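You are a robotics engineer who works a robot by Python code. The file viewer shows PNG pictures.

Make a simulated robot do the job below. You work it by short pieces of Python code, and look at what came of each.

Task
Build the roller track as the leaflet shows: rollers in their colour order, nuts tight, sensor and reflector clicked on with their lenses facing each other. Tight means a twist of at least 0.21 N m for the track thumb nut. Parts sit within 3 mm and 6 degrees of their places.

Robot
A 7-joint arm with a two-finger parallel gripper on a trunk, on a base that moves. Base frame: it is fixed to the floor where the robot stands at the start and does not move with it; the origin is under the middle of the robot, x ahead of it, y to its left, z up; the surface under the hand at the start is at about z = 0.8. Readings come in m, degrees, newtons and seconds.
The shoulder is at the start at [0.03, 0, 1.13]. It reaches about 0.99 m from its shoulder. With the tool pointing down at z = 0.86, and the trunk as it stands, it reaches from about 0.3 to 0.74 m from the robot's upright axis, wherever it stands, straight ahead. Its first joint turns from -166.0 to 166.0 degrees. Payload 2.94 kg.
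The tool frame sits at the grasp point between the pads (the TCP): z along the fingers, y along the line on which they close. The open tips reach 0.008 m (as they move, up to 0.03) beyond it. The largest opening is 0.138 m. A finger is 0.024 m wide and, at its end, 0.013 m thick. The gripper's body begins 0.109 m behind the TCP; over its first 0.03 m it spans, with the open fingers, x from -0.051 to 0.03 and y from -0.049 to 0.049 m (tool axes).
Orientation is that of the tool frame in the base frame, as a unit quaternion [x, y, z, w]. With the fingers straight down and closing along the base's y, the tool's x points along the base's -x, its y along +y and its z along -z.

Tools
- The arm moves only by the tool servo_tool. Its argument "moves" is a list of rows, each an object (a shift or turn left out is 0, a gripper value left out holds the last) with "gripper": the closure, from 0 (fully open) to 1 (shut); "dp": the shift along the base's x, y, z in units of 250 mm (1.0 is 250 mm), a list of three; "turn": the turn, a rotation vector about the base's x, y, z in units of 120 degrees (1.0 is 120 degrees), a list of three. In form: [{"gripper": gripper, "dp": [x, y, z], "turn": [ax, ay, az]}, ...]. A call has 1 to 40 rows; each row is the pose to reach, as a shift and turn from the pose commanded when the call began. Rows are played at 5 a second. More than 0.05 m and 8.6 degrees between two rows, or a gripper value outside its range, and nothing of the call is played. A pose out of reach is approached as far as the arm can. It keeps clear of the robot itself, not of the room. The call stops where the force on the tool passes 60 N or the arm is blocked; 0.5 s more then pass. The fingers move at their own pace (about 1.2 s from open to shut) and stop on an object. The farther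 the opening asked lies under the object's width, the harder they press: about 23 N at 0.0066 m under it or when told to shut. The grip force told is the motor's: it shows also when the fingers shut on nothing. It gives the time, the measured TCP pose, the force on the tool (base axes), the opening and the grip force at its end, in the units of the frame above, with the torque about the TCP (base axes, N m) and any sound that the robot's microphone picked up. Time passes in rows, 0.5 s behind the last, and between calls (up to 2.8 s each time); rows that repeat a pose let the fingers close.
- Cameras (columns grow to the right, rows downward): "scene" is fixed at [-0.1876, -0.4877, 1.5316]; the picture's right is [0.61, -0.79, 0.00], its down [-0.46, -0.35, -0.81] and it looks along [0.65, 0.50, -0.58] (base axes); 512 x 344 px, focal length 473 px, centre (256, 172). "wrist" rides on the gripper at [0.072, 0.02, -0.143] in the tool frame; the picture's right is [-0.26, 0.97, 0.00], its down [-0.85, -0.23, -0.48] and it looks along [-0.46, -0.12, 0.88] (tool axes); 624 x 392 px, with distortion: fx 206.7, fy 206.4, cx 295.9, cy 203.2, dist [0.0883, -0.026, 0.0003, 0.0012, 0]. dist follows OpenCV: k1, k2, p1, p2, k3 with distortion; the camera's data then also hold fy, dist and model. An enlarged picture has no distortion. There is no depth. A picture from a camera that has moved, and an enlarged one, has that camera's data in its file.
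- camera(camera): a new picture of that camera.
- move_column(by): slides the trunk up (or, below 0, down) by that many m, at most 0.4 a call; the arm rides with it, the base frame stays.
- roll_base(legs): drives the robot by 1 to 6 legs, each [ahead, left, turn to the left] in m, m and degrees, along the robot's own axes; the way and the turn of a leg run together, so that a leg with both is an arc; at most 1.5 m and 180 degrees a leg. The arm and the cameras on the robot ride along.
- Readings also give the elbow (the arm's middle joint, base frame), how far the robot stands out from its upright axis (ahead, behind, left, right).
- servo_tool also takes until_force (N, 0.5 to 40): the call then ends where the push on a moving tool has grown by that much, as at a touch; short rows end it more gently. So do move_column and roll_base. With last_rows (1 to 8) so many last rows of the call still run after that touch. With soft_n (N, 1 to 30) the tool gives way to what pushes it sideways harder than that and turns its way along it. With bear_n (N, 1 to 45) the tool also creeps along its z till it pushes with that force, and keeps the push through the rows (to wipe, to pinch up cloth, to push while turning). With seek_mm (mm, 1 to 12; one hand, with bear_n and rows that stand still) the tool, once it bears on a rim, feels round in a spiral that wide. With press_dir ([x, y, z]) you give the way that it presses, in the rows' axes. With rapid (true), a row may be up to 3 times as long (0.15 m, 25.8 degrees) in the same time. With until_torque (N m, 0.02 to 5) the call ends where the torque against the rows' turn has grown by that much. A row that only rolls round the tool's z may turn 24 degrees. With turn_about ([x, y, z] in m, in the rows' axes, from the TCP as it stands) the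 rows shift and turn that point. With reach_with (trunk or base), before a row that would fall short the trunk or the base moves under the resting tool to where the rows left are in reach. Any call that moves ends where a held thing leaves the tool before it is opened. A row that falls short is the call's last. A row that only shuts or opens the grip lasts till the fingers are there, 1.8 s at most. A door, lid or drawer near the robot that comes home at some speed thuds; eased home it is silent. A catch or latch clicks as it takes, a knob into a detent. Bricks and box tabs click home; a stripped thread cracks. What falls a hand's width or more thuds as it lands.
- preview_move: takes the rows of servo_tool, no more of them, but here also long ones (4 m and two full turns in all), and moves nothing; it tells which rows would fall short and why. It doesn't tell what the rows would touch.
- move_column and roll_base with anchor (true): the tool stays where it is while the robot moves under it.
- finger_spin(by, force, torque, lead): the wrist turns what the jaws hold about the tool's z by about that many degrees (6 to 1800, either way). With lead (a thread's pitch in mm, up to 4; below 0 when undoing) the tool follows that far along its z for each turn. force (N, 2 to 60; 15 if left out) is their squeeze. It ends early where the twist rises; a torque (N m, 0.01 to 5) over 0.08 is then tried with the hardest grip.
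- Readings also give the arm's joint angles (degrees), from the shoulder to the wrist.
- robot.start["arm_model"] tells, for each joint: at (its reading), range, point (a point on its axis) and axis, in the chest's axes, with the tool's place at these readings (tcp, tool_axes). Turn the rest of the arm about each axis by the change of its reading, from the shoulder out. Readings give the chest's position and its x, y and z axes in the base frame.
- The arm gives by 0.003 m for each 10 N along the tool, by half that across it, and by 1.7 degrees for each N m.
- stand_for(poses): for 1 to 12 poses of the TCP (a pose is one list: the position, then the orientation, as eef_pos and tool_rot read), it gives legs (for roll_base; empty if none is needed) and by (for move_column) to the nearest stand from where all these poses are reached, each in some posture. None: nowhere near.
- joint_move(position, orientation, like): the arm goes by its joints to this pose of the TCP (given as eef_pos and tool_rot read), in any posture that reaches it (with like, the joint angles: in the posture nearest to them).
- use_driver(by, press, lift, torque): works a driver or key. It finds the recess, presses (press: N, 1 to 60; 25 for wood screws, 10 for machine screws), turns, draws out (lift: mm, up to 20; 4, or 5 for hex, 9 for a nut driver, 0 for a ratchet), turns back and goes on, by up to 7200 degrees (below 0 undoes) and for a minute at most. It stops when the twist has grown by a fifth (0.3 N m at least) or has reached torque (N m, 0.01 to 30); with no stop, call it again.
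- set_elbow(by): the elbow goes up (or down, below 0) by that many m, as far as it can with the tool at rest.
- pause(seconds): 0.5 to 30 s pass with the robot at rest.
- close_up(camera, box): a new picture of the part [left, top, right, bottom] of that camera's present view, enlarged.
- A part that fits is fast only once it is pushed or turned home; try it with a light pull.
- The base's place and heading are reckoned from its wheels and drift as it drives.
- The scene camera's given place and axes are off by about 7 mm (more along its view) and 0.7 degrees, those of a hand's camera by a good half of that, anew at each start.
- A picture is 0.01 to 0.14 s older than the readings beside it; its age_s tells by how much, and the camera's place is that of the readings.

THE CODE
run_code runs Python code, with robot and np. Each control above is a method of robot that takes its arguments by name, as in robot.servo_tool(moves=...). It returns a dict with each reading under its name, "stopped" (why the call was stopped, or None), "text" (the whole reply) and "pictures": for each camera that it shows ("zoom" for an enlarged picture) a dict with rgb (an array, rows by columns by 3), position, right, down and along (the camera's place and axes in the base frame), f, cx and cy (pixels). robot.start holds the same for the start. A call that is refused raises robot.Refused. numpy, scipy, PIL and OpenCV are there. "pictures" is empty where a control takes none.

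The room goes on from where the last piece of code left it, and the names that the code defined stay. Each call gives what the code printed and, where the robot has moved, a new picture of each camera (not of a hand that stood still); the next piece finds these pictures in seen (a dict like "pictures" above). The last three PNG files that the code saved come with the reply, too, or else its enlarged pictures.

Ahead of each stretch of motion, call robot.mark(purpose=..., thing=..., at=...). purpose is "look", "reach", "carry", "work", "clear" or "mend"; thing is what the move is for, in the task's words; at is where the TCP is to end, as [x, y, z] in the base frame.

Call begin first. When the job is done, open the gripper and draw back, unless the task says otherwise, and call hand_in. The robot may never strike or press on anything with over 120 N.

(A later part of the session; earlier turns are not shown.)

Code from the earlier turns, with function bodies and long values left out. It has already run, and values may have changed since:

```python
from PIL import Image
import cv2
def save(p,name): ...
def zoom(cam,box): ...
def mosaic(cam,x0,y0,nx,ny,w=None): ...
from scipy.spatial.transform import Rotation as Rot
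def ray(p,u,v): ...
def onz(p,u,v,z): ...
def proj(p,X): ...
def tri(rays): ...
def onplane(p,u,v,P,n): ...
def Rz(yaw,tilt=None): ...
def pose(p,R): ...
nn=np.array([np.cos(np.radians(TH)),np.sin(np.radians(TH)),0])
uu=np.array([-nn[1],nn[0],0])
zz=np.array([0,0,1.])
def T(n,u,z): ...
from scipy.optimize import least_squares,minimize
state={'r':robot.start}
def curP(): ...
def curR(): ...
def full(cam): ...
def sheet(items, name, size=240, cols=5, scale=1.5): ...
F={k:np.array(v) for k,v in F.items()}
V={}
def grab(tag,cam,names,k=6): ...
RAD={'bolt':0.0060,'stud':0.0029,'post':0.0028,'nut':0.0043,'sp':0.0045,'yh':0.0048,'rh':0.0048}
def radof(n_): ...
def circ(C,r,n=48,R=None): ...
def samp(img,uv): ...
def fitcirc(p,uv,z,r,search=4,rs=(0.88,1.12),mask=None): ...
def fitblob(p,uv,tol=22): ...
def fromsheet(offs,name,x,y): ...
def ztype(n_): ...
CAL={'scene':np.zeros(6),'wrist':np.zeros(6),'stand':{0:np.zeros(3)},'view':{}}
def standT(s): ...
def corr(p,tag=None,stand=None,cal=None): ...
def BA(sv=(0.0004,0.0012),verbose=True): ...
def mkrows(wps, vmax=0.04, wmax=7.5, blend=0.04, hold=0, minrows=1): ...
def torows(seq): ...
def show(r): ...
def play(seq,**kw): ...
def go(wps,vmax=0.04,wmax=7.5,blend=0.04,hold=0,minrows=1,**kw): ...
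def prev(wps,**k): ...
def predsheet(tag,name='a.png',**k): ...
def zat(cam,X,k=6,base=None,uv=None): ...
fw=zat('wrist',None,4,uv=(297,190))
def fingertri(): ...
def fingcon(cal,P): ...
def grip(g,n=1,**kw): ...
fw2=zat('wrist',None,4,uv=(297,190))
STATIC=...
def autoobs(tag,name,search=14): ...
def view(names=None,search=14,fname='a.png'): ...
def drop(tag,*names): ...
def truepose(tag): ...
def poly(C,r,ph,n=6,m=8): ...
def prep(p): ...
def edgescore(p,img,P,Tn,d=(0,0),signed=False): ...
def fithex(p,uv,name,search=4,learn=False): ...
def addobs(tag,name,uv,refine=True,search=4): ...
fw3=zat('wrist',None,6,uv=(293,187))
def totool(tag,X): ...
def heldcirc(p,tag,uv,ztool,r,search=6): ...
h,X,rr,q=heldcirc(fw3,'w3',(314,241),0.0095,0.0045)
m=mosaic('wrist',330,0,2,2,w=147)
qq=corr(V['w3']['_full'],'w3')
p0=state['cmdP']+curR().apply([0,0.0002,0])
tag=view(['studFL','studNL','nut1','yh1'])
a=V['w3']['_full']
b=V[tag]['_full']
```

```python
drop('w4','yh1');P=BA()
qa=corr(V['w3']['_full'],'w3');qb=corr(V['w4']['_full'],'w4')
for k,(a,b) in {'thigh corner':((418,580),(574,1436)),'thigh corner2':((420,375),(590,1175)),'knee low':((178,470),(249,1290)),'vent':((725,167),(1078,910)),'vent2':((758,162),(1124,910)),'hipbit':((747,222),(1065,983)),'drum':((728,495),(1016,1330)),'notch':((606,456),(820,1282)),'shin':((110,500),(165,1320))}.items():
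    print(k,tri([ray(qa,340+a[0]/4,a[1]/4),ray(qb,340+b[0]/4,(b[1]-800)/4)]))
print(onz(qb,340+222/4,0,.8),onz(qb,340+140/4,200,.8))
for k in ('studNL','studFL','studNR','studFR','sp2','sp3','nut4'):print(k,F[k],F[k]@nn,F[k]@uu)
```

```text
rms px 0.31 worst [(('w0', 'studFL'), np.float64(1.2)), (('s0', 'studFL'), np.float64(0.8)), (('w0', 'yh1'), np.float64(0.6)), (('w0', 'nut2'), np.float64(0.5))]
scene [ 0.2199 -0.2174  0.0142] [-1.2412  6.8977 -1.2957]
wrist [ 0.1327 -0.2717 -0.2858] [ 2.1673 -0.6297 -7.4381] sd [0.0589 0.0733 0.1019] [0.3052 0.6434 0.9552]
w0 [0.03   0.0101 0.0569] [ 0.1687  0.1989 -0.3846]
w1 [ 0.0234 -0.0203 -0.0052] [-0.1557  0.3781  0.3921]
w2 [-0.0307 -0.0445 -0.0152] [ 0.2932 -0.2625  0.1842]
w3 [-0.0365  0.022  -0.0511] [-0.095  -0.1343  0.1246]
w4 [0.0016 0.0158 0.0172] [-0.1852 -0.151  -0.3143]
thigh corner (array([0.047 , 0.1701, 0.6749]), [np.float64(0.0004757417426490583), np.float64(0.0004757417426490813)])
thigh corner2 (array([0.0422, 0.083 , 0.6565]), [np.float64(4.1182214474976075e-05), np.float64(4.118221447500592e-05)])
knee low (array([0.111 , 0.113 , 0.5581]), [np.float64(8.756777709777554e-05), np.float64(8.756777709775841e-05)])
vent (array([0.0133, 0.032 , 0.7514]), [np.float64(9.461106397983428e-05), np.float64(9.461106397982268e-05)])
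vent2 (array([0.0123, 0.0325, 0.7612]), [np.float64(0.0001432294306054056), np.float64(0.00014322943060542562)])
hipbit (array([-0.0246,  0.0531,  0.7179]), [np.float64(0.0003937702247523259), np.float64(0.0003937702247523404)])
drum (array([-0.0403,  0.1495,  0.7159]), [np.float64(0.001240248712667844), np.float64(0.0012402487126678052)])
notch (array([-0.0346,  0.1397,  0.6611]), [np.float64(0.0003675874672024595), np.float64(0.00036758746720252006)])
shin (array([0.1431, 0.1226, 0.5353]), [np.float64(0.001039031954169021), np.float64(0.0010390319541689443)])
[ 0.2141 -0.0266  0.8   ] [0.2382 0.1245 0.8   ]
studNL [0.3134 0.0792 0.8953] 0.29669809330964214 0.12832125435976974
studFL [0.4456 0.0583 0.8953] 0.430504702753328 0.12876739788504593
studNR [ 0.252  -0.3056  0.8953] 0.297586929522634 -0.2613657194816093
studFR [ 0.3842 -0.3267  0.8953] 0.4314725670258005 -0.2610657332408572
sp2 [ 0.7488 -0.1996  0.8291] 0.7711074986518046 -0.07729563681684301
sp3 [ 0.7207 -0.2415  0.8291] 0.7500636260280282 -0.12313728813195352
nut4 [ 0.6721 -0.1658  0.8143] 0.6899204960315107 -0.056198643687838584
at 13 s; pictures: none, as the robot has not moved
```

```python
robot.mark(purpose='clear',thing='spacer 1',at=[0.312,0.080,0.943])
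r=grip(0.74)
def resync(r):
    state['r']=r; state['cmdP']=curP(); state['cmdR']=curR(); show(r); print('   base',r['robot x, y, heading'],'chest',r['chest position'],'trunk',r['trunk travel left (down, up)'])
r=robot.move_column(by=0.095);resync(r)
print(r['text'])
```

```text
t 13.2 P [0.3134 0.0803 0.8483] err mm [ 1.4 -0.1  0.4] deg [-0.08 -0.08  0.  ] F [-0.5, 0.0, 0.0] M [-0.02, 0.01, -0.01] gap 0.036 gf 0.1 J [-8.4, 22.9, 7.9, 142.3, -12.2, 15.2, -62.5] stopped None
    mean force: [0.02, 0.51, -0.14] | joints allow a turn about the tool's z of: [310.0, -160.0]
t 14.9 P [0.3126 0.08   0.9416] err mm [0. 0. 0.] deg [0. 0. 0.] F [-0.3, -0.4, 0.2] M [-0.03, -0.03, 0.03] gap 0.036 gf 0.1 J [-8.3, 23.0, 8.0, 142.3, -12.6, 15.1, -62.2] stopped None
   base [0.0017, -0.0017, -0.1] chest [-0.0005, 0.0001, 1.2241] trunk [-0.445, 0.009]
clock: 14.9
eef_pos: [0.3126, 0.08, 0.9416]
tool_rot: [0.707, -0.707, 0.001, 0.0]
ft_force: [-0.3, -0.4, 0.2]
moment: [-0.03, -0.03, 0.03]
finger_gap: 0.036
grasp_force: 0.1
joint angles: [-8.3, 23.0, 8.0, 142.3, -12.6, 15.1, -62.2]
elbow: [0.1999, 0.031, 1.5421]
trunk travel left (down, up): [-0.445, 0.009]
robot x, y, heading: [0.0017, -0.0017, -0.1]
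stands out: [0.363, 0.283, 0.283, 0.283]
chest position: [-0.0005, 0.0001, 1.2241]
chest axes: [[1.0, 0.0, 0.0001], [0.0, 1.0, 0.0], [-0.0001, 0.0, 1.0]]
at 15 s; pictures: scene, wrist
```

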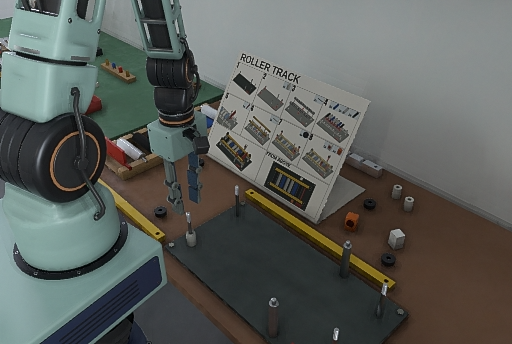

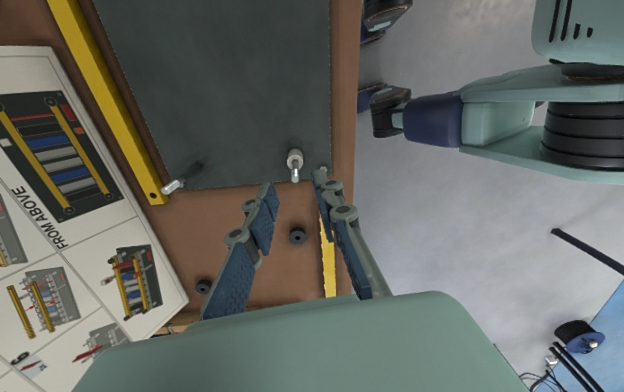

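```python
tag=view(['boltFL','studFL','studNL','nut1','nut2','yh1'],search=8)
drop(tag,'boltFL');P=BA()
TH=np.degrees(np.arctan2(*(F['studFL']+F['studNL']-F['studFR']-F['studNR'])[[1,0]]))-90;print('TH',TH)
nn=np.array([np.cos(np.radians(TH)),np.sin(np.radians(TH)),0]);uu=np.array([-nn[1],nn[0],0])
def NU(X): X=np.array(X);return np.array([X@nn,X@uu,X[2]])
def legto(n,u,h):
    x,y,h0=state['r']['robot x, y, heading']; Rs,ts=standT(state['stand'])
    tgt=Rs.inv().apply(T(n,u,0)-ts); d=tgt-np.array([x,y,0]); dh=h-h0-np.degrees(CAL['stand'][state['stand']][2])
    d=Rot.from_euler('z',-(h0+dh/2),degrees=True).apply(d); return [float(d[0]),float(d[1]),float(dh)]
leg=legto(0.12,0.21,TH);print(leg)
robot.mark(purpose='reach',thing='spacer 2',at=[0.7207,-0.2415,0.837])
r=robot.roll_base(legs=[leg]);resync(r);print(r['text'])
```

```text
w5 ['boltFL 6.00', 'studFL 2.98', 'studNL 2.96', 'nut1 4.28', 'nut2 4.23', 'yh1 4.70']
rms px 0.31 worst [(('w0', 'studFL'), np.float64(1.3)), (('s0', 'studFL'), np.float64(0.8)), (('w0', 'yh1'), np.float64(0.6)), (('w0', 'nut2'), np.float64(0.5))]
scene [ 0.2175 -0.1937  0.0323] [-1.709   6.9853 -1.6553]
wrist [ 0.1376 -0.2986 -0.2648] [ 2.191  -0.7718 -7.513 ] sd [0.0552 0.0691 0.0997] [0.295  0.6322 0.9505]
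w0 [0.0331 0.0074 0.0572] [ 0.1358  0.1544 -0.348 ]
w1 [ 0.0256 -0.0155 -0.0066] [-0.1643  0.4158  0.4013]
w2 [-0.0286 -0.043  -0.0152] [ 0.2792 -0.2437  0.1747]
w3 [-0.0236  0.0438 -0.0434] [-0.2058 -0.0509  0.1569]
w4 [0.0069 0.0325 0.0134] [-0.3809 -0.0297 -0.2448]
w5 [-0.0204 -0.0524 -0.0055] [ 0.3499 -0.2101 -0.1158]
TH -9.094512552899417
[0.13426612793766554, 0.20150233969493342, -8.994512552899417]
t 21.6 P [0.4655 0.217  0.943 ] err mm [0. 0. 0.] deg [0. 0. 0.] F [-0.2, 0.3, 0.7] M [0.01, 0.01, 0.01] gap 0.036 gf 0.0 J [-8.3, 23.0, 8.1, 142.3, -12.5, 15.2, -62.2] stopped stopped in leg 1: the robot was blocked (the scanner: something stands in the base's way); the commanded pose is now the measured one
    stops so far: 1 | stopped in leg 1: the robot was blocked (the scanner: something stands in the base's way); the commanded pose is now the measured one
   base [0.1458, 0.1828, -8.2] chest [0.1436, 0.1815, 1.2251] trunk [-0.445, 0.009]
clock: 21.6
eef_pos: [0.4655, 0.217, 0.943]
tool_rot: [-0.653, 0.758, -0.002, 0.0]
ft_force: [-0.2, 0.3, 0.7]
moment: [0.01, 0.01, 0.01]
finger_gap: 0.036
grasp_force: 0.0
joint angles: [-8.3, 23.0, 8.1, 142.3, -12.5, 15.2, -62.2]
elbow: [0.3452, 0.1794, 1.544]
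trunk travel left (down, up): [-0.445, 0.009]
robot x, y, heading: [0.1458, 0.1828, -8.2]
stands out: [0.364, 0.283, 0.283, 0.283]
chest position: [0.1436, 0.1815, 1.2251]
chest axes: [[0.9892, -0.1463, 0.0], [0.1463, 0.9892, 0.0], [0.0, 0.0, 1.0]]
stops so far: 1
stopped in leg 1: the robot was blocked (the scanner: something stands in the base's way); the commanded pose is now the measured one
at 22 s; pictures: scene, wrist, a.png
```

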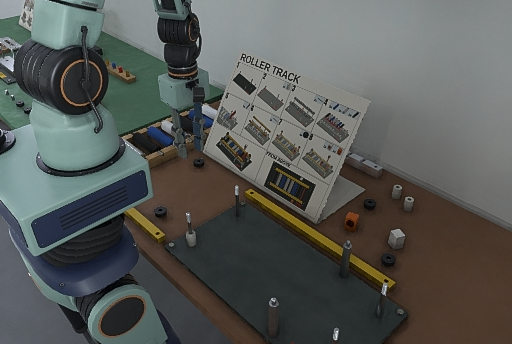

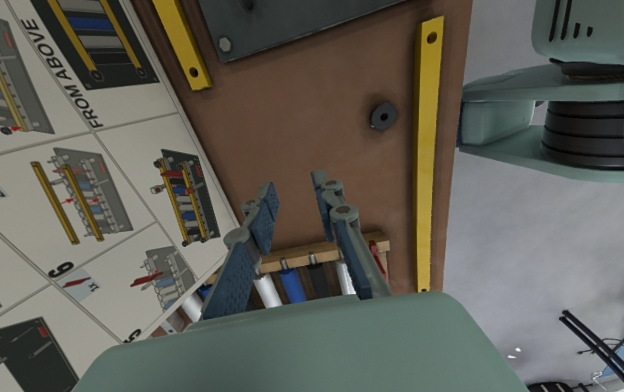

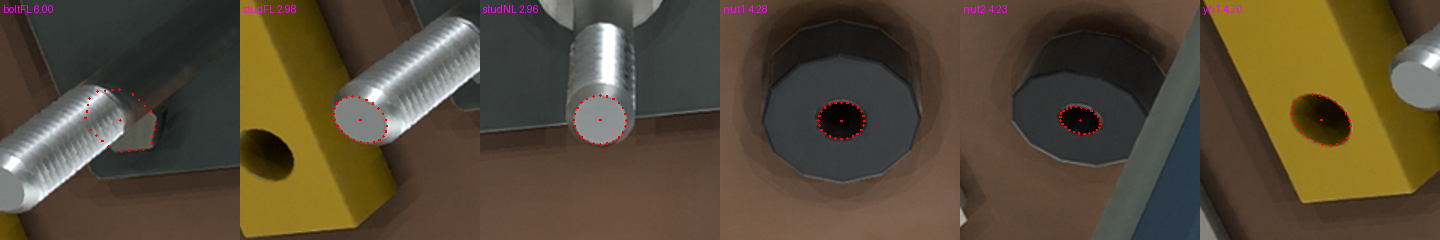

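```python
state['stand']=1;CAL['stand'][1]=np.zeros(3)
tag=view(['boltFL','nut1','yh1','yh3','yh4'],search=40)
print(NU([0.1436,0.1815,0]))
```

```text
w6 ['boltFL 6.00', 'nut1 4.33', 'yh1 4.65', 'yh3 4.47', 'yh4 4.37']
[0.1131 0.2019 0.    ]
at 22 s; pictures: a.png
```

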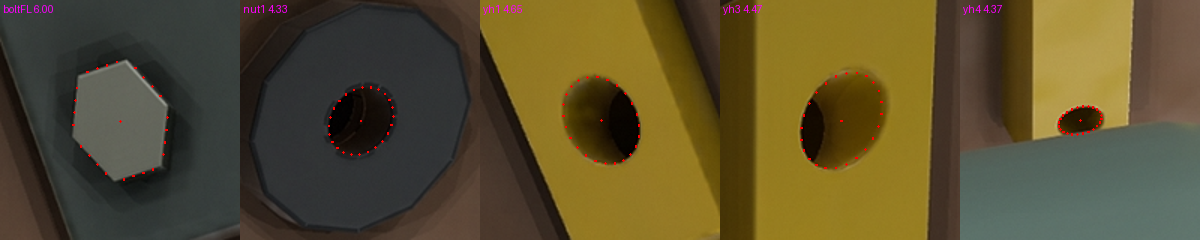

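```python
def fitcirc(p,uv,z,r,search=4,rs=(0.97,1.03),mask=None,rsd=0.03):
    img=prep(p); C=onz(p,*uv,z); c0=proj(p,C)[0]
    def geo(rr):
        q=proj(p,circ(C,rr,64)); t=np.roll(q,-1,0)-np.roll(q,1,0); nrm=np.stack([t[:,1],-t[:,0]],1); nrm/=np.linalg.norm(nrm,axis=1)[:,None]
        if mask is not None: q=q[mask];nrm=nrm[mask]
        return q,nrm
    def sc(q,nrm,d): 
        return np.mean(np.sqrt(np.linalg.norm(samp(img,q+d+nrm)-samp(img,q+d-nrm),axis=1)+1e-3))
    q,nrm=geo(r); g=np.arange(-search,search+.1,1.5); A,B=np.meshgrid(g,g); D=np.stack([A.ravel(),B.ravel()],1)
    Q=(q[None]+D[:,None]).reshape(-1,2); Nn=np.tile(nrm,(len(D),1))
    S_=np.sqrt(np.linalg.norm(samp(img,Q+Nn)-samp(img,Q-Nn),axis=1)+1e-3).reshape(len(D),-1).mean(1)
    out=[]
    for i in np.argsort(-S_)[:3]:
        x0=np.array([*D[i],r*1e4])
        res=minimize(lambda x:-sc(*geo(x[2]*1e-4),x[:2])*(1-0.03*((x[2]*1e-4/r-1)/rsd)**2),x0,method='Nelder-Mead',options={'xatol':.03,'fatol':1e-4,'initial_simplex':x0+np.vstack([np.zeros(3),np.eye(3)*.7])})
        out.append((res.fun,res.x))
    f,x=min(out,key=lambda a:a[0]); return c0+x[:2],x[2]*1e-4,-f
P=BA(verbose=False)
it=[autoobs('w6',n_,8) for n_ in ['boltFL','nut1','yh1','yh3','yh4']];sheet(it,'a.png',size=160,cols=7,scale=1.5)
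P=BA()
def W(X):
    Rs,ts=standT(state['stand']);return Rs.inv().apply(np.array(X,float)-ts)
def WT(n,u,z): return W(T(n,u,z))
def RW(yaw):   # yaw relative to the table's n axis
    return standT(state['stand'])[0].inv()*Rz(TH+yaw)
def here(): 
    Rs,ts=standT(state['stand']);return NU(Rs.apply(curP())+ts)
print(here(),NU(F['sp2']),NU(F['sp3']))
wps=[(WT(0.48,0.10,0.985),RW(90),0.7),(WT(0.56,-0.11,0.985),RW(90),0.7),(WT(0.70,-0.125,0.97),RW(90),0.7),(WT(0.765,-0.09,0.95),RW(90),0.7)]
prev(wps+[(W(F['sp2'])*[1,1,0]+[0,0,0.837],None,None)],blend=0.08)
```

```text
rms px 0.31 worst [(('w0', 'studFL'), np.float64(1.4)), (('s0', 'studFL'), np.float64(0.7)), (('w0', 'yh1'), np.float64(0.5)), (('w0', 'studNL'), np.float64(0.5))]
scene [ 0.2183 -0.1951  0.0307] [-1.6899  6.9695 -1.6086]
wrist [ 0.136  -0.2967 -0.262 ] [ 2.1857 -0.772  -7.5257] sd [0.0539 0.0672 0.0982] [0.2892 0.6306 0.9482]
stand 1 [-2.6859 -2.8389 -0.1956]
w0 [0.032  0.0074 0.0617] [ 0.1337  0.1526 -0.3432]
w1 [ 0.0262 -0.0155 -0.0085] [-0.1618  0.4264  0.4255]
w2 [-0.0274 -0.048  -0.0205] [ 0.2851 -0.2344  0.177 ]
w3 [-0.0229  0.0421 -0.0423] [-0.2071 -0.0541  0.1746]
w4 [0.0085 0.0325 0.016 ] [-0.3796 -0.0326 -0.2245]
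w5 [-0.0195 -0.0534 -0.0048] [ 0.3488 -0.2137 -0.0938]
w6 [-0.0065  0.0064 -0.0012] [-0.0042 -0.0045 -0.0793]
[0.4242 0.2846 0.943 ] [ 0.7707 -0.079   0.8291] [ 0.7496 -0.1248  0.8291]
21 rows: every row is in reach
at 22 s; pictures: scene, wrist, a.png
```

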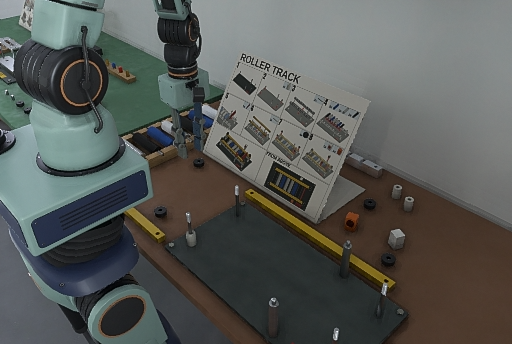

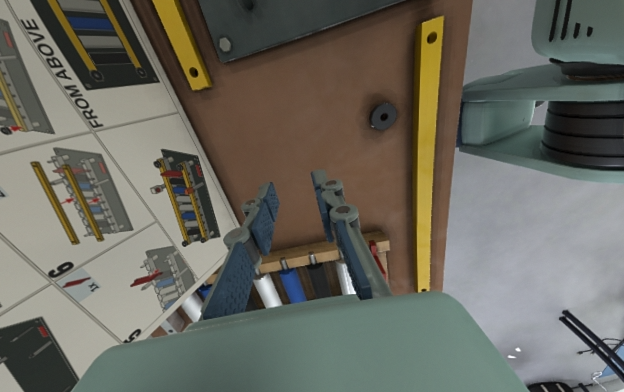

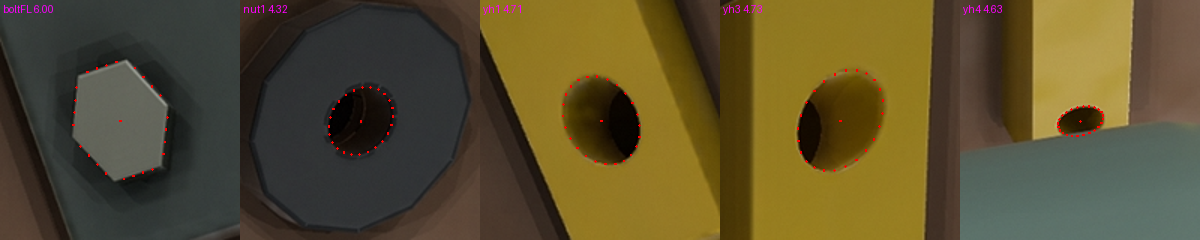

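```python
robot.mark(purpose='reach',thing='spacer 2',at=list(W(F['sp2'])*[1,1,0]+[0,0,0.837]))
r=go(wps,blend=0.08)
tag=view(['sp2','sp3','nut4'],search=12)
m=mosaic('wrist',130,60,2,2,w=180);Image.fromarray(m).save('b.png')
```

```text
t 25.7 P [ 0.7442 -0.2059  0.9487] err mm [-0.  -0.1 -1.3] deg [0.01 0.16 0.14] F [-0.1, -0.2, -0.9] M [0.01, 0.02, 0.04] gap 0.0408 gf 0.1 J [29.6, 70.7, 11.9, 40.8, -12.0, 69.5, -110.9] stopped None
    joints allow a turn about the tool's z of: [300.0, -70.0] | stops so far: 1
w7 ['sp2 4.48', 'sp3 4.49', 'nut4 4.29']
at 26 s; pictures: scene, wrist, a.png, b.png
```

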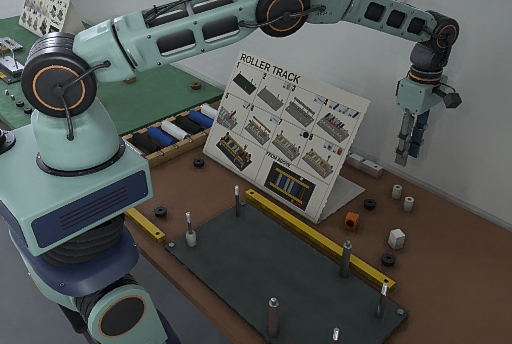

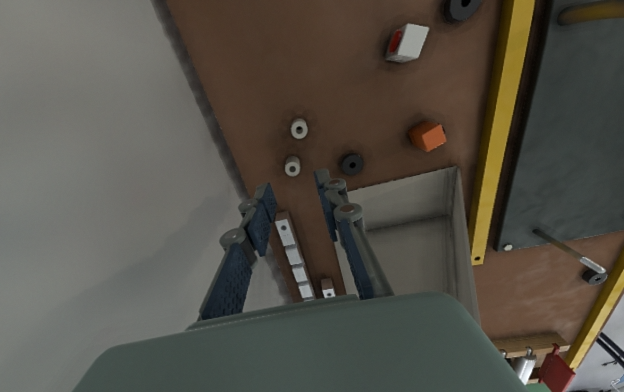

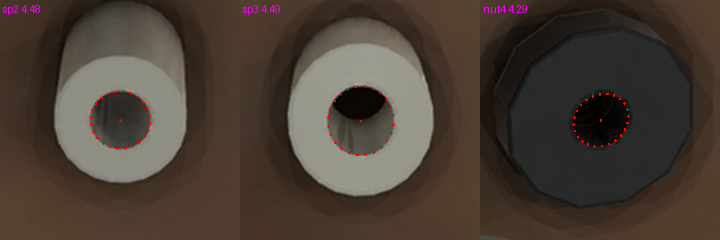

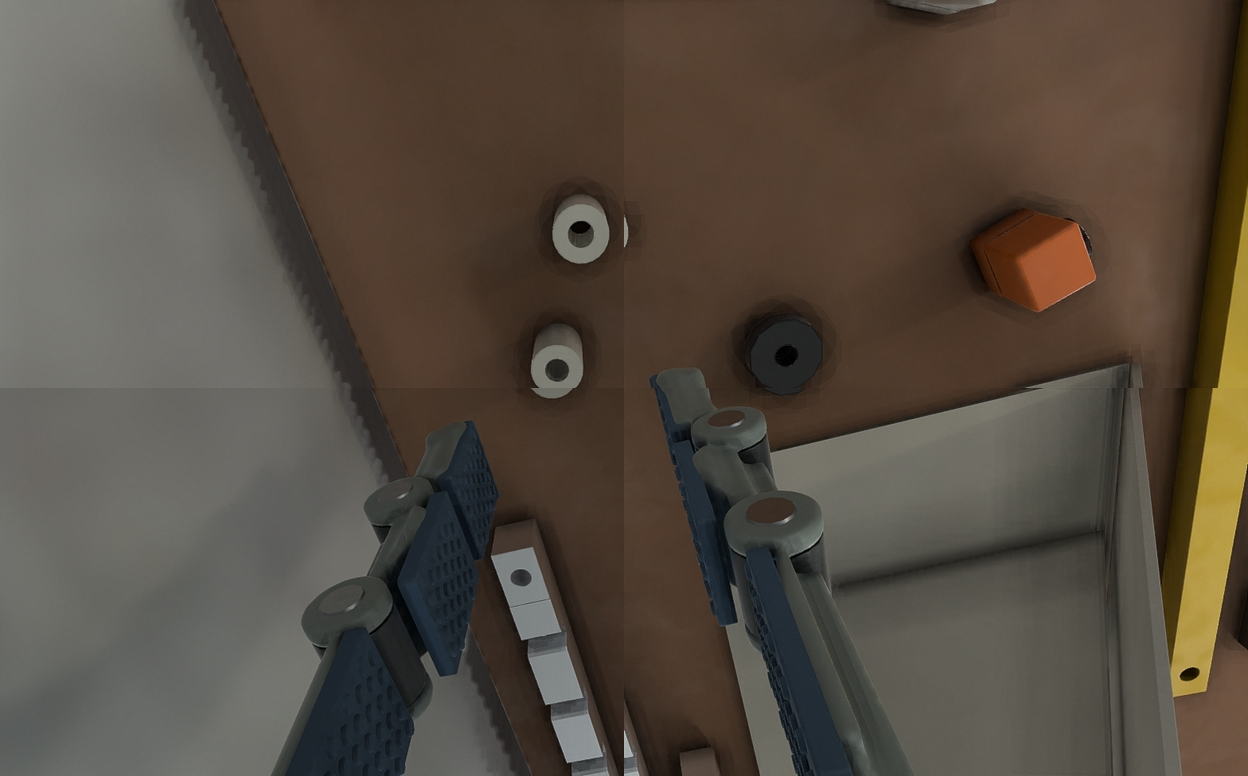

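```python
P=BA()
def ortho(q,z=0.80,nr=(0.15,0.95),ur=(0.75,-0.85),s=0.002):
    n_=np.arange(nr[1],nr[0],-s);u_=np.arange(ur[0],ur[1],-s)
    U,N=np.meshgrid(u_,n_);X=N[...,None]*nn+U[...,None]*uu+z*zz
    X=X.reshape(-1,3);uv=proj(q,X);d=X-q['position'];ok=(d@q['along'])>0.45*np.linalg.norm(d,axis=1)
    uv[~ok]=-100
    m=(uv-0.5).reshape(*U.shape,2).astype(np.float32)
    return cv2.remap(q['rgb'],m[...,0],m[...,1],cv2.INTER_CUBIC)
ims=[ortho(corr(V[t]['_full'],t)) for t in ('w0','s0','w1','w5','w6','w7')]
Image.fromarray(np.vstack([np.hstack(ims[i:i+2]) for i in (0,2,4)])).save('a.png')
```

```text
rms px 0.31 worst [(('w0', 'studFL'), np.float64(1.4)), (('s0', 'studFL'), np.float64(0.8)), (('w0', 'yh1'), np.float64(0.5)), (('w0', 'studNL'), np.float64(0.5))]
scene [ 0.2173 -0.2349 -0.0039] [-1.0018  6.9094 -1.1073]
wrist [ 0.1358 -0.2703 -0.3138] [ 2.0804 -0.8845 -7.4945] sd [0.0538 0.0568 0.0717] [0.2548 0.6157 0.9324]
stand 1 [-2.9627 -2.9112 -0.2094]
w0 [ 0.0316 -0.0013  0.0608] [ 0.2191  0.1506 -0.4057]
w1 [ 0.0311 -0.0072 -0.0093] [-0.2384  0.4668  0.4745]
w2 [-0.0264 -0.0424 -0.0226] [ 0.2172 -0.2224  0.1806]
w3 [-0.0234  0.0389 -0.0459] [-0.1904 -0.0648  0.1793]
w4 [0.0104 0.0288 0.0125] [-0.3542 -0.0458 -0.1776]
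w5 [-0.0198 -0.0564 -0.0083] [ 0.3669 -0.2252 -0.0893]
w6 [0.0034 0.0017 0.0104] [ 0.0372  0.0776 -0.0623]
w7 [-0.0164  0.004   0.0093] [-0.0419 -0.0823 -0.0577]
at 26 s; pictures: a.png
```

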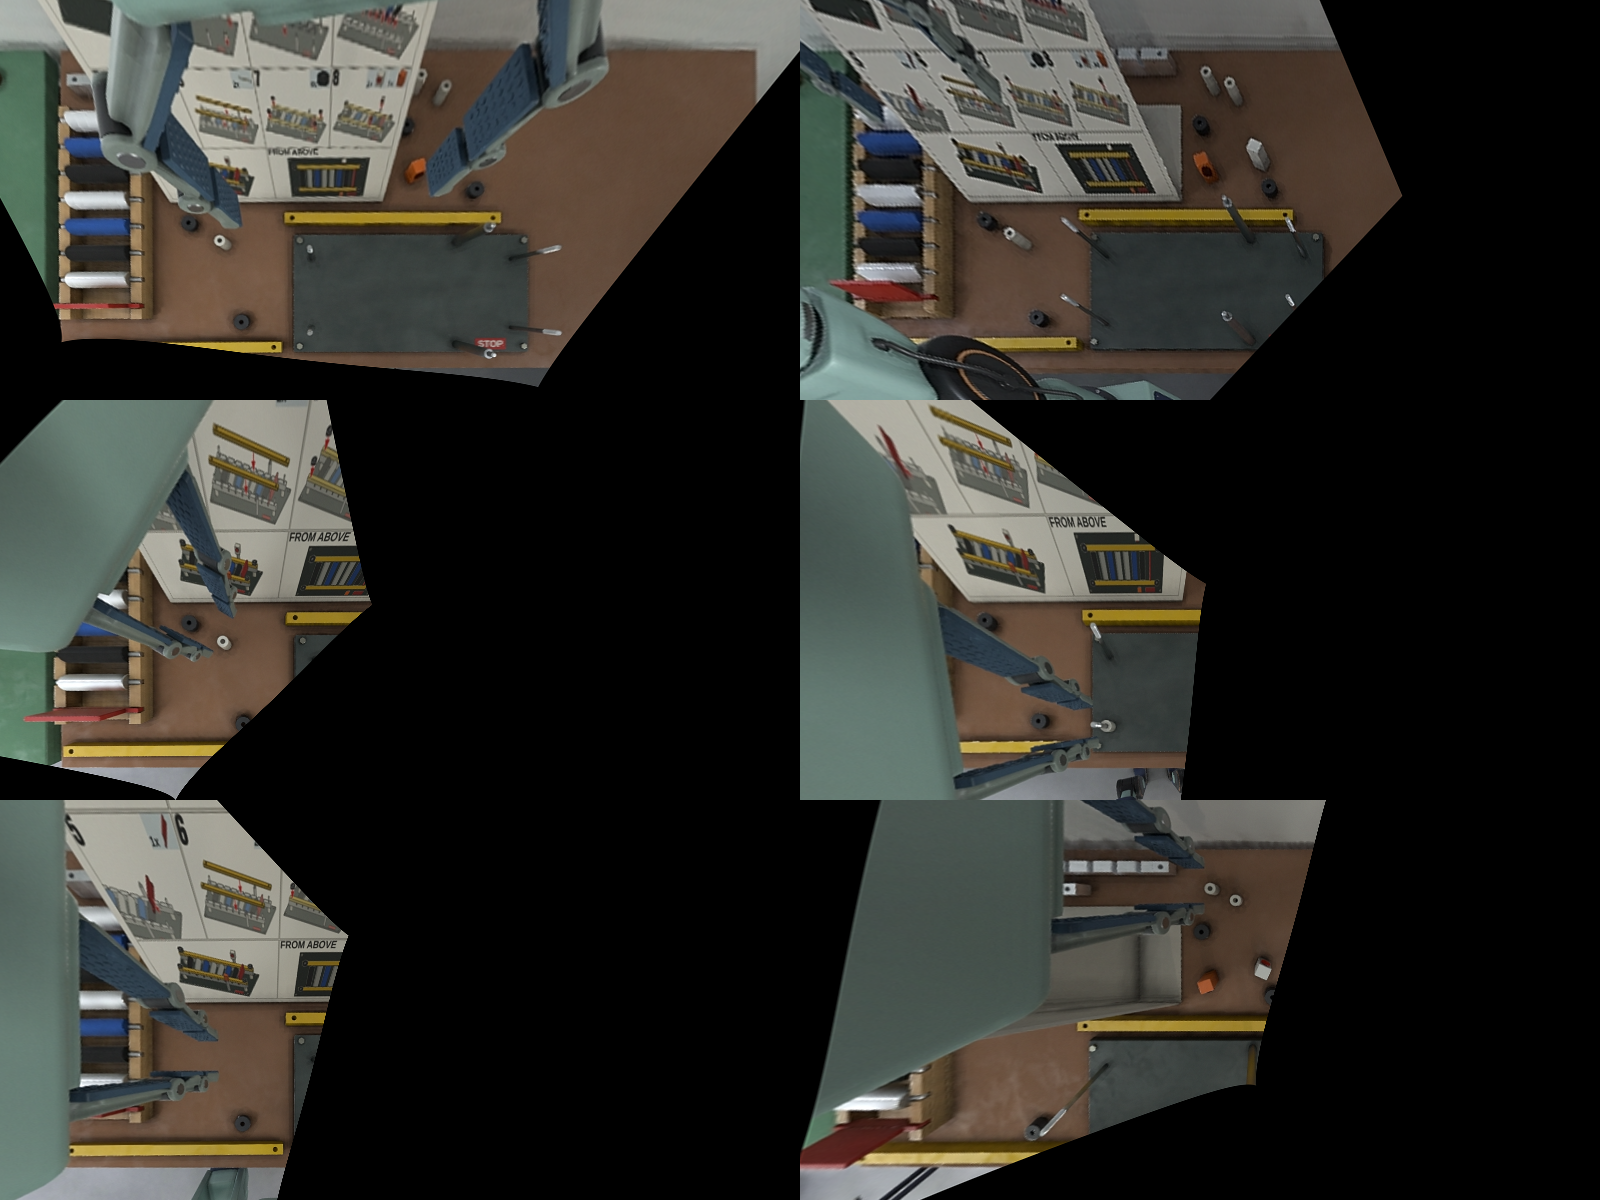

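```python
q7=corr(V['w7']['_full'],'w7')
V['w7']['rhAR']=zat('wrist',None,uv=(283,228));V['w7']['rhBR']=zat('wrist',None,uv=(328,293))
V['s0']['rhAR']=zat('scene',None,uv=(375,167))
F['rhAR']=onz(q7,283,228,0.822);F['rhBR']=onz(q7,328,293,0.822)
Image.fromarray(np.hstack([V['w7']['rhAR']['rgb'],V['w7']['rhBR']['rgb']])).save('a.png')
save(V['s0']['rhAR'],'c.png')
sc=corr(dict(full('scene'),cam='scene'))
def wallimg(q,n0):
    u_=np.arange(0.15,-0.35,-0.002);z_=np.arange(1.1,0.76,-0.002);U,Z=np.meshgrid(u_,z_)
    X=(n0*nn+U[...,None]*uu+Z[...,None]*zz).reshape(-1,3);uv=proj(q,X);d=X-q['position'];uv[(d@q['along'])<0.45*np.linalg.norm(d,axis=1)]=-100
    m=(uv-.5).reshape(*U.shape,2).astype(np.float32);g=cv2.remap(cv2.GaussianBlur(q['rgb'],(0,0),1.2),m[...,0],m[...,1],cv2.INTER_LINEAR).astype(float).mean(2)
    return np.clip(128+(g-np.median(g[g>0]))*4,0,255).astype(np.uint8)
Image.fromarray(np.vstack([np.hstack([wallimg(q,n0) for n0 in (0.86,0.88,0.90,0.93)]) for q in (q7,sc,corr(V['w0']['_full'],'w0'))])).resize((2000,1020)).save('b.png')
```

```text
at 26 s; pictures: a.png, c.png, b.png
```

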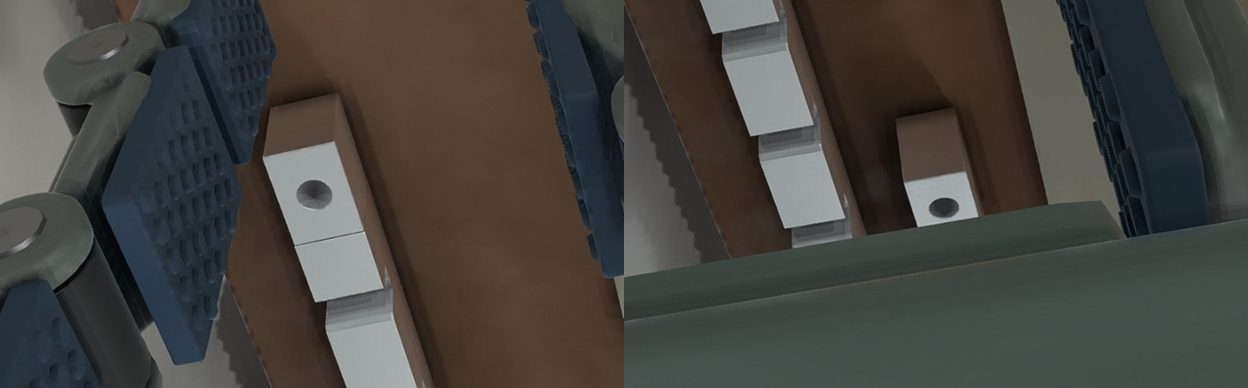

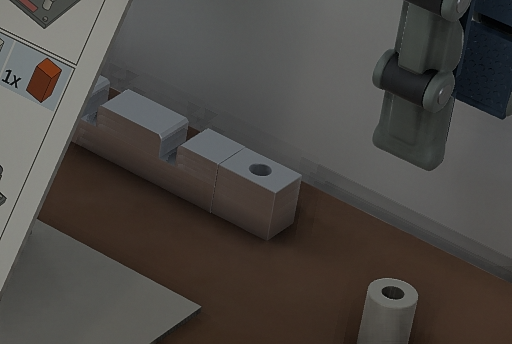

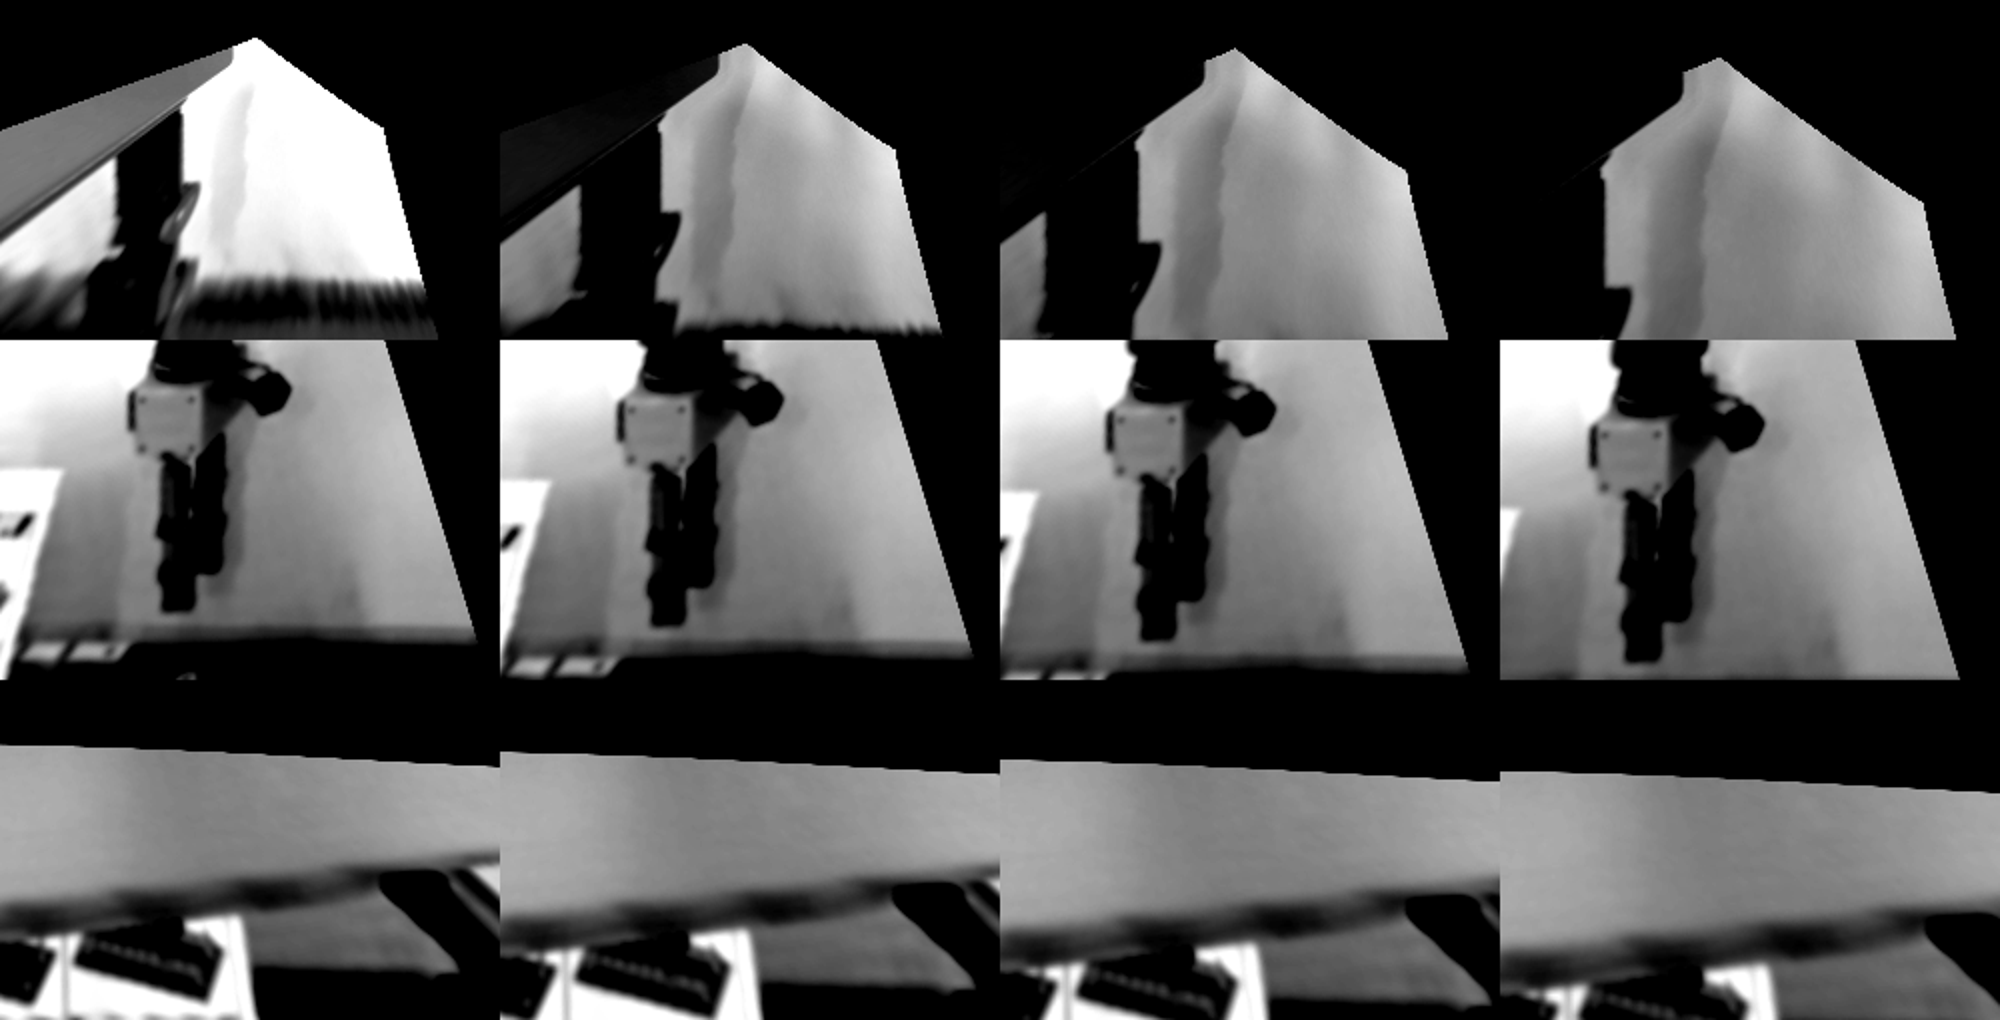

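```python
RAD['rh']=0.0046;RAD['sp']=0.0045
addobs('w7','rhAR',(314,194),search=4);addobs('w7','rhBR',(943-624,208),search=4);addobs('s0','rhAR',(260,170),search=3)
P=BA(verbose=False)
for k in ('rhAR','rhBR','sp2','sp3'):print(k,NU(F[k]))
print('sp1 by pose',totool('w2',F['sp1'])*1e3)
for p_,t_,uv in ((fw2,'w2',(297,213)),(fw3,'w3',(314,241))):
    h,X,rr,q=heldcirc(p_,t_,uv,totool('w2',F['sp1'])[2],0.0045);print(h*1e3,rr)
S=W(F['sp2'])
r=go([([S[0],S[1],0.89],None,0.72),([S[0],S[1],0.837],None,0.75)],vmax=0.025)
r=grip(1.0)
def inhand(name,ztop,r_,fname='b.png',X0=None,search=10):
    Rs,ts=standT(state['stand']);Pt=Rs.apply(curP())+ts;Rt=Rs*curR()
    h0=Rt.inv().apply((F[name] if X0 is None else X0)-Pt);print('by pose',h0*1e3);h0[1]=0
    p=zat('wrist',Pt+Rt.apply(h0),6);q=corr(p);c,rr,s=fitcirc(q,proj(q,Pt+Rt.apply(h0))[0],ztop,r_,search)
    X=onz(q,*c,ztop);h=Rt.inv().apply(X-Pt);print('seen',h*1e3,rr)
    sheet([(name,q,X,circ(X,rr,24))],fname,size=300,scale=1.5)
    return h0,h
h0,h=inhand('sp2',F['sp2'][2],0.0045)
```

```text
rhAR [0.8111 0.0136 0.8247]
rhBR [0.7704 0.1844 0.8247]
sp2 [ 0.7709 -0.0786  0.8291]
sp3 [ 0.7496 -0.1244  0.8291]
sp1 by pose [2.9257 0.7533 9.1579]
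[2.926  0.1158 9.1575] 0.004525036144709138
[ 1.289  -0.7252  9.1608] 0.004564046699826339
t 27.9 P [ 0.7529 -0.1962  0.835 ] err mm [ 0.8 -0.9 -2. ] deg [0.01 0.16 0.14] F [0.3, 0.6, -1.1] M [0.02, 0.0, -0.02] gap 0.0348 gf 0.0 J [27.6, 83.9, 11.3, 32.6, -12.6, 64.4, -110.4] stopped None
    joints allow a turn about the tool's z of: [300.0, -60.0] | stops so far: 1
t 28.4 P [ 0.7529 -0.1961  0.835 ] err mm [ 0.8 -0.8 -2. ] deg [0.01 0.16 0.14] F [0.2, 0.3, 0.5] M [0.0, -0.06, 0.0] gap 0.0201 gf 22.8 J [27.5, 83.9, 11.3, 32.5, -12.6, 64.4, -110.4] stopped None
    mean force: [-0.12, 0.29, -0.23] | joints allow a turn about the tool's z of: [300.0, -60.0] | stops so far: 1
by pose [-0.6817  0.9076  5.8538]
seen [-0.0441 -0.753   5.8493] 0.004548719098765455
at 28 s; pictures: scene, wrist, b.png
```

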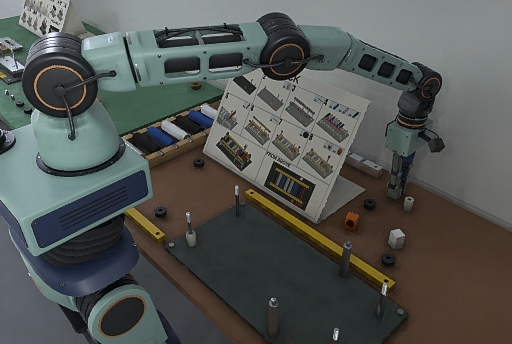

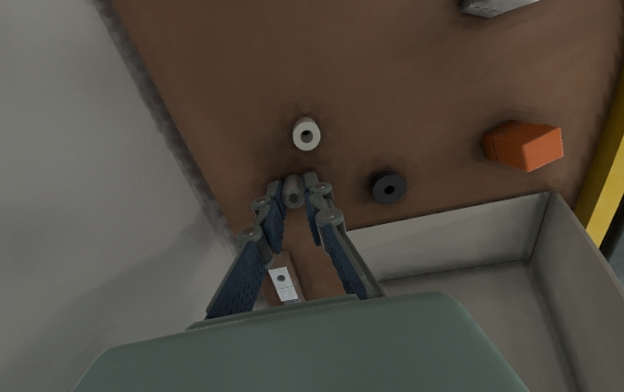

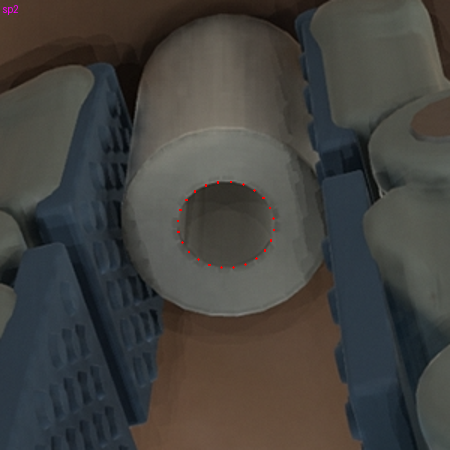

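```python
def mountof(p):
    R=Rot.from_quat(p['R']);M=np.stack([p['right'],p['down'],p['along']],1)
    return R.inv().apply(p['position']-p['P']),(R.inv()*Rot.from_matrix(M))
ms=[]
for t in V:
    if t[0]=='w':
        a,b=mountof(V[t]['_full']);ms.append((a,b));print(t,a*1e3,np.degrees(b.as_rotvec()),V[t]['_full']['position'])
for nm,p in (('fw',fw),('fw2',fw2),('fw3',fw3)):
    a,b=mountof(p);print(nm,a*1e3,np.degrees(b.as_rotvec()),p['position'],p['P'])
print(V['w2']['yh1']['position'],V['w2']['boltFL']['position'])
for i in range(3):
    r_=robot.camera(camera='wrist');print(r_['pictures']['wrist']['position'],r_.get('eef_pos'),r_['text'][:200])
print(seen['wrist']['position'],curP())
```

```text
w0 [  73.       21.1134 -143.3425] [-20.0324 -25.9539 102.8952] [0.3579 0.0538 1.2254]
w1 [  72.0115   20.1295 -143.0755] [-19.7826 -25.9607 102.8874] [0.4452 0.1764 1.0427]
w2 [  73.2472   20.3017 -142.6   ] [-19.9977 -26.0901 102.8856] [0.4421 0.1802 0.9807]
w3 [  71.5463   19.7998 -143.0269] [-19.7946 -26.1052 102.8329] [0.2933 0.0088 1.0837]
w4 [  71.6019   17.9981 -142.7245] [-19.8234 -26.0691 102.7802] [0.2938 0.009  0.9907]
w5 [  71.8024   19.1976 -143.0259] [-19.9126 -25.9861 102.7769] [0.2932 0.0084 1.0847]
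w6 [  72.8288   19.5649 -142.1704] [-20.0458 -25.9764 102.5732] [0.435  0.1483 1.0853]
w7 [  71.9206   19.78   -142.7292] [-20.0216 -25.9267 102.8309] [ 0.7141 -0.274   1.0915]
fw [  72.0115   20.1295 -143.0755] [-19.7826 -25.9607 102.8874] [0.4452 0.1764 1.0427] [0.5068 0.2187 0.8996]
fw2 [  73.2472   20.3017 -142.6   ] [-19.9977 -26.0901 102.8856] [0.4421 0.1802 0.9807] [0.5045 0.2236 0.8381]
fw3 [  71.5463   19.7998 -143.0269] [-19.7946 -26.1052 102.8329] [0.2933 0.0088 1.0837] [0.3131 0.0802 0.9406]
[0.4421 0.1802 0.9807] [0.4421 0.1802 0.9807]
[ 0.7233 -0.264   0.9784] None taken
[ 0.7233 -0.264   0.9784] None taken
[ 0.7233 -0.264   0.9784] None taken
[ 0.7233 -0.264   0.9784] [ 0.7529 -0.1961  0.835 ]
at 28 s; pictures: none, as the robot has not moved
```

```python
MP=np.array([0.072,0.0200,-0.1430]);MR=Rot.concatenate([b for a,b in ms]).mean()
def picpose(p):
    M=Rot.from_matrix(np.stack([p['right'],p['down'],p['along']],1));R=M*MR.inv();return np.array(p['position'])-R.apply(MP),R
for t in V:
    if t[0]=='w':
        p=V[t]['_full'];p['P'],R_=picpose(p);p['R']=R_.as_quat()
        if 'cmdP' in p: print(t,(p['P']-p['cmdP'])*1e3,np.degrees((R_*Rot.from_quat(p['cmdR']).inv()).as_rotvec()))
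fw['P'],R_=picpose(fw);fw['R']=R_.as_quat()
def settled():
    P_,R_=picpose(full('wrist'));state['sP'],state['sR']=P_,R_;return P_,R_
def world():
    P_,R_=settled();Rs,ts=standT(state['stand']);return Rs.apply(P_)+ts,Rs*R_
def grab(tag,cam,names,k=6):
    b=full(cam);V.setdefault(tag,{})
    for n_ in names:
        p=zat(cam,F[n_],k,b)
        if p is not None: V[tag][n_]=p
    V[tag]['_full']=dict(b,cam=cam)
    if cam=='wrist': P_,R_=picpose(b);V[tag]['_full'].update(P=P_,R=R_.as_quat())
def inhand(name,ztop,r_,fname='b.png',X0=None,search=10):
    Pt,Rt=world()
    h0=Rt.inv().apply((F[name] if X0 is None else X0)-Pt);print('by pose',h0*1e3);h0[1]=0
    p=zat('wrist',Pt+Rt.apply(h0),6);q=corr(p);c,rr,s=fitcirc(q,proj(q,Pt+Rt.apply(h0))[0],ztop,r_,search)
    X=onz(q,*c,ztop);h=Rt.inv().apply(X-Pt);print('seen',h*1e3,rr)
    sheet([(name,q,X,circ(X,rr,24))],fname,size=300,scale=1.5)
    return h
P=BA(verbose=False)
h=inhand('sp2',F['sp2'][2],0.0045);print((state['sP']-state['cmdP'])*1e3)
STATIC.remove('sp2')
held=h+[0,0,0.0285]
Rg=RW(10);tgt=W(F['studFR']+[0,0,0.008])-Rg.apply(held)
robot.mark(purpose='carry',thing='spacer 2',at=list(tgt+[0,0,-0.094]))
wps=[(state['cmdP']+[0,0,0.085]-0.005*nn,None,None),(WT(0.70,-0.15,0.975),RW(80),None),(tgt+[0,0,0.035],Rg,None),(tgt,Rg,None)]
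r=go(wps,blend=0.05)
tag=view(['boltFR','boltNR','studNR','postF','postN','yh2','nut3','nut4','sp3'],search=10)
save(zat('scene',F['studFR'],6),'c.png')
```

```text
w2 [0.3092 1.1582 0.8131] [ 0.0731 -0.0547  0.2225]
w3 [0.4603 0.1685 0.0662] [-0.1196 -0.2054  0.1042]
w4 [ 2.2464  0.305  -0.2851] [-0.1187 -0.1805  0.0035]
w5 [0.7616 0.1571 0.0006] [-0.021  -0.0006  0.0338]
w6 [-0.0108 -0.5826 -0.7504] [0.07   0.0137 0.2414]
w7 [-0.0424  0.0147 -1.5815] [0.05   0.265  0.1441]
by pose [-0.45    1.6943  6.1774]
seen [0.2524 0.0254 6.1745] 0.004557582475737957
[ 1.6145 -0.7033 -1.7195]
t 32.4 P [ 0.3879 -0.3264  0.936 ] err mm [-0.3 -2.6 -2. ] deg [ 0.    0.   -0.09] F [-0.6, -0.4, 1.0] M [0.0, 0.05, 0.04] gap 0.0201 gf 22.7 J [54.1, 47.5, -6.4, 90.6, 7.0, 42.3, -72.9] stopped None
    joints allow a turn about the tool's z of: [280.0, -140.0] | the trunk leant on something, up to 11 N | stops so far: 1
w8 ['boltFR 6.00', 'postF 2.98', 'yh2 4.64', 'nut3 4.40', 'nut4 4.25', 'sp3 4.47']
at 32 s; pictures: scene, wrist, b.png, a.png, c.png
```

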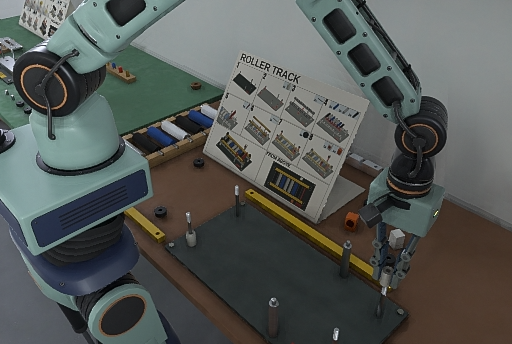

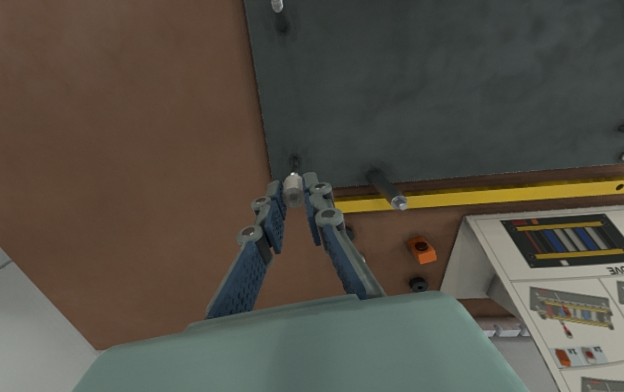

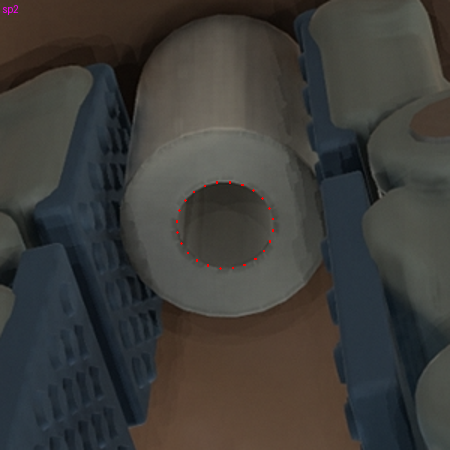

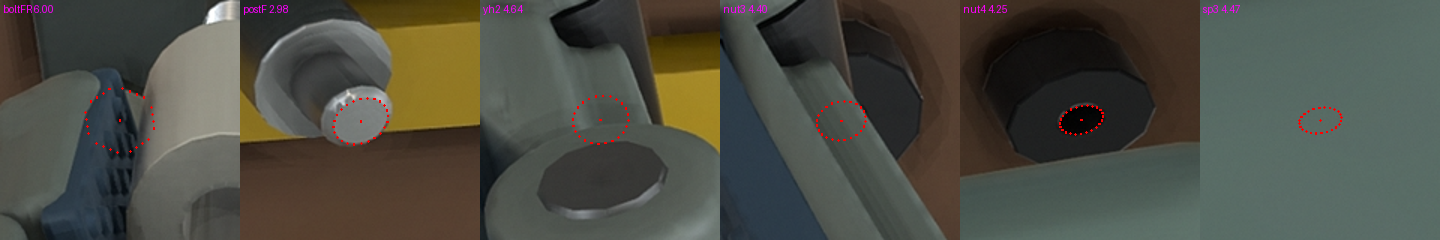

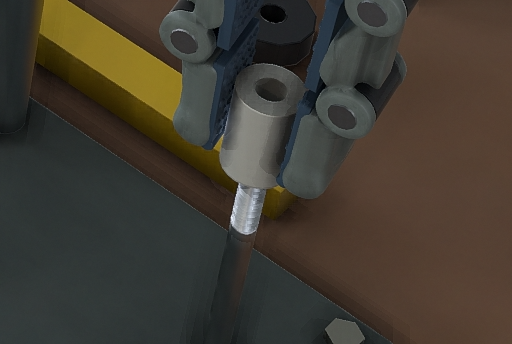

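```python
print(state['r']['text'])
drop('w8','boltFR','yh2','nut3','sp3')
save(zoom('scene',[30,170,210,344]),'a.png')
m=mosaic('scene',60,190,2,2,w=86);Image.fromarray(m).save('b.png')
```

```text
clock: 32.4
eef_pos: [0.3879, -0.3264, 0.936]
tool_rot: [-0.009, 1.0, 0.0, 0.0]
ft_force: [-0.6, -0.4, 1.0]
moment: [0.0, 0.05, 0.04]
finger_gap: 0.0201
grasp_force: 22.7
joint angles: [54.1, 47.5, -6.4, 90.6, 7.0, 42.3, -72.9]
elbow: [0.3021, -0.079, 1.4417]
joints allow a turn about the tool's z of: [280.0, -140.0]
the trunk leant on something, up to 11 N
trunk travel left (down, up): [-0.445, 0.009]
robot x, y, heading: [0.1458, 0.1828, -8.2]
stands out: [0.369, 0.283, 0.283, 0.52]
chest position: [0.1433, 0.183, 1.2255]
chest axes: [[0.9892, -0.1462, -0.0001], [0.1462, 0.9892, 0.0], [0.0001, 0.0, 1.0]]
stops so far: 1
at 32 s; pictures: a.png, b.png
```

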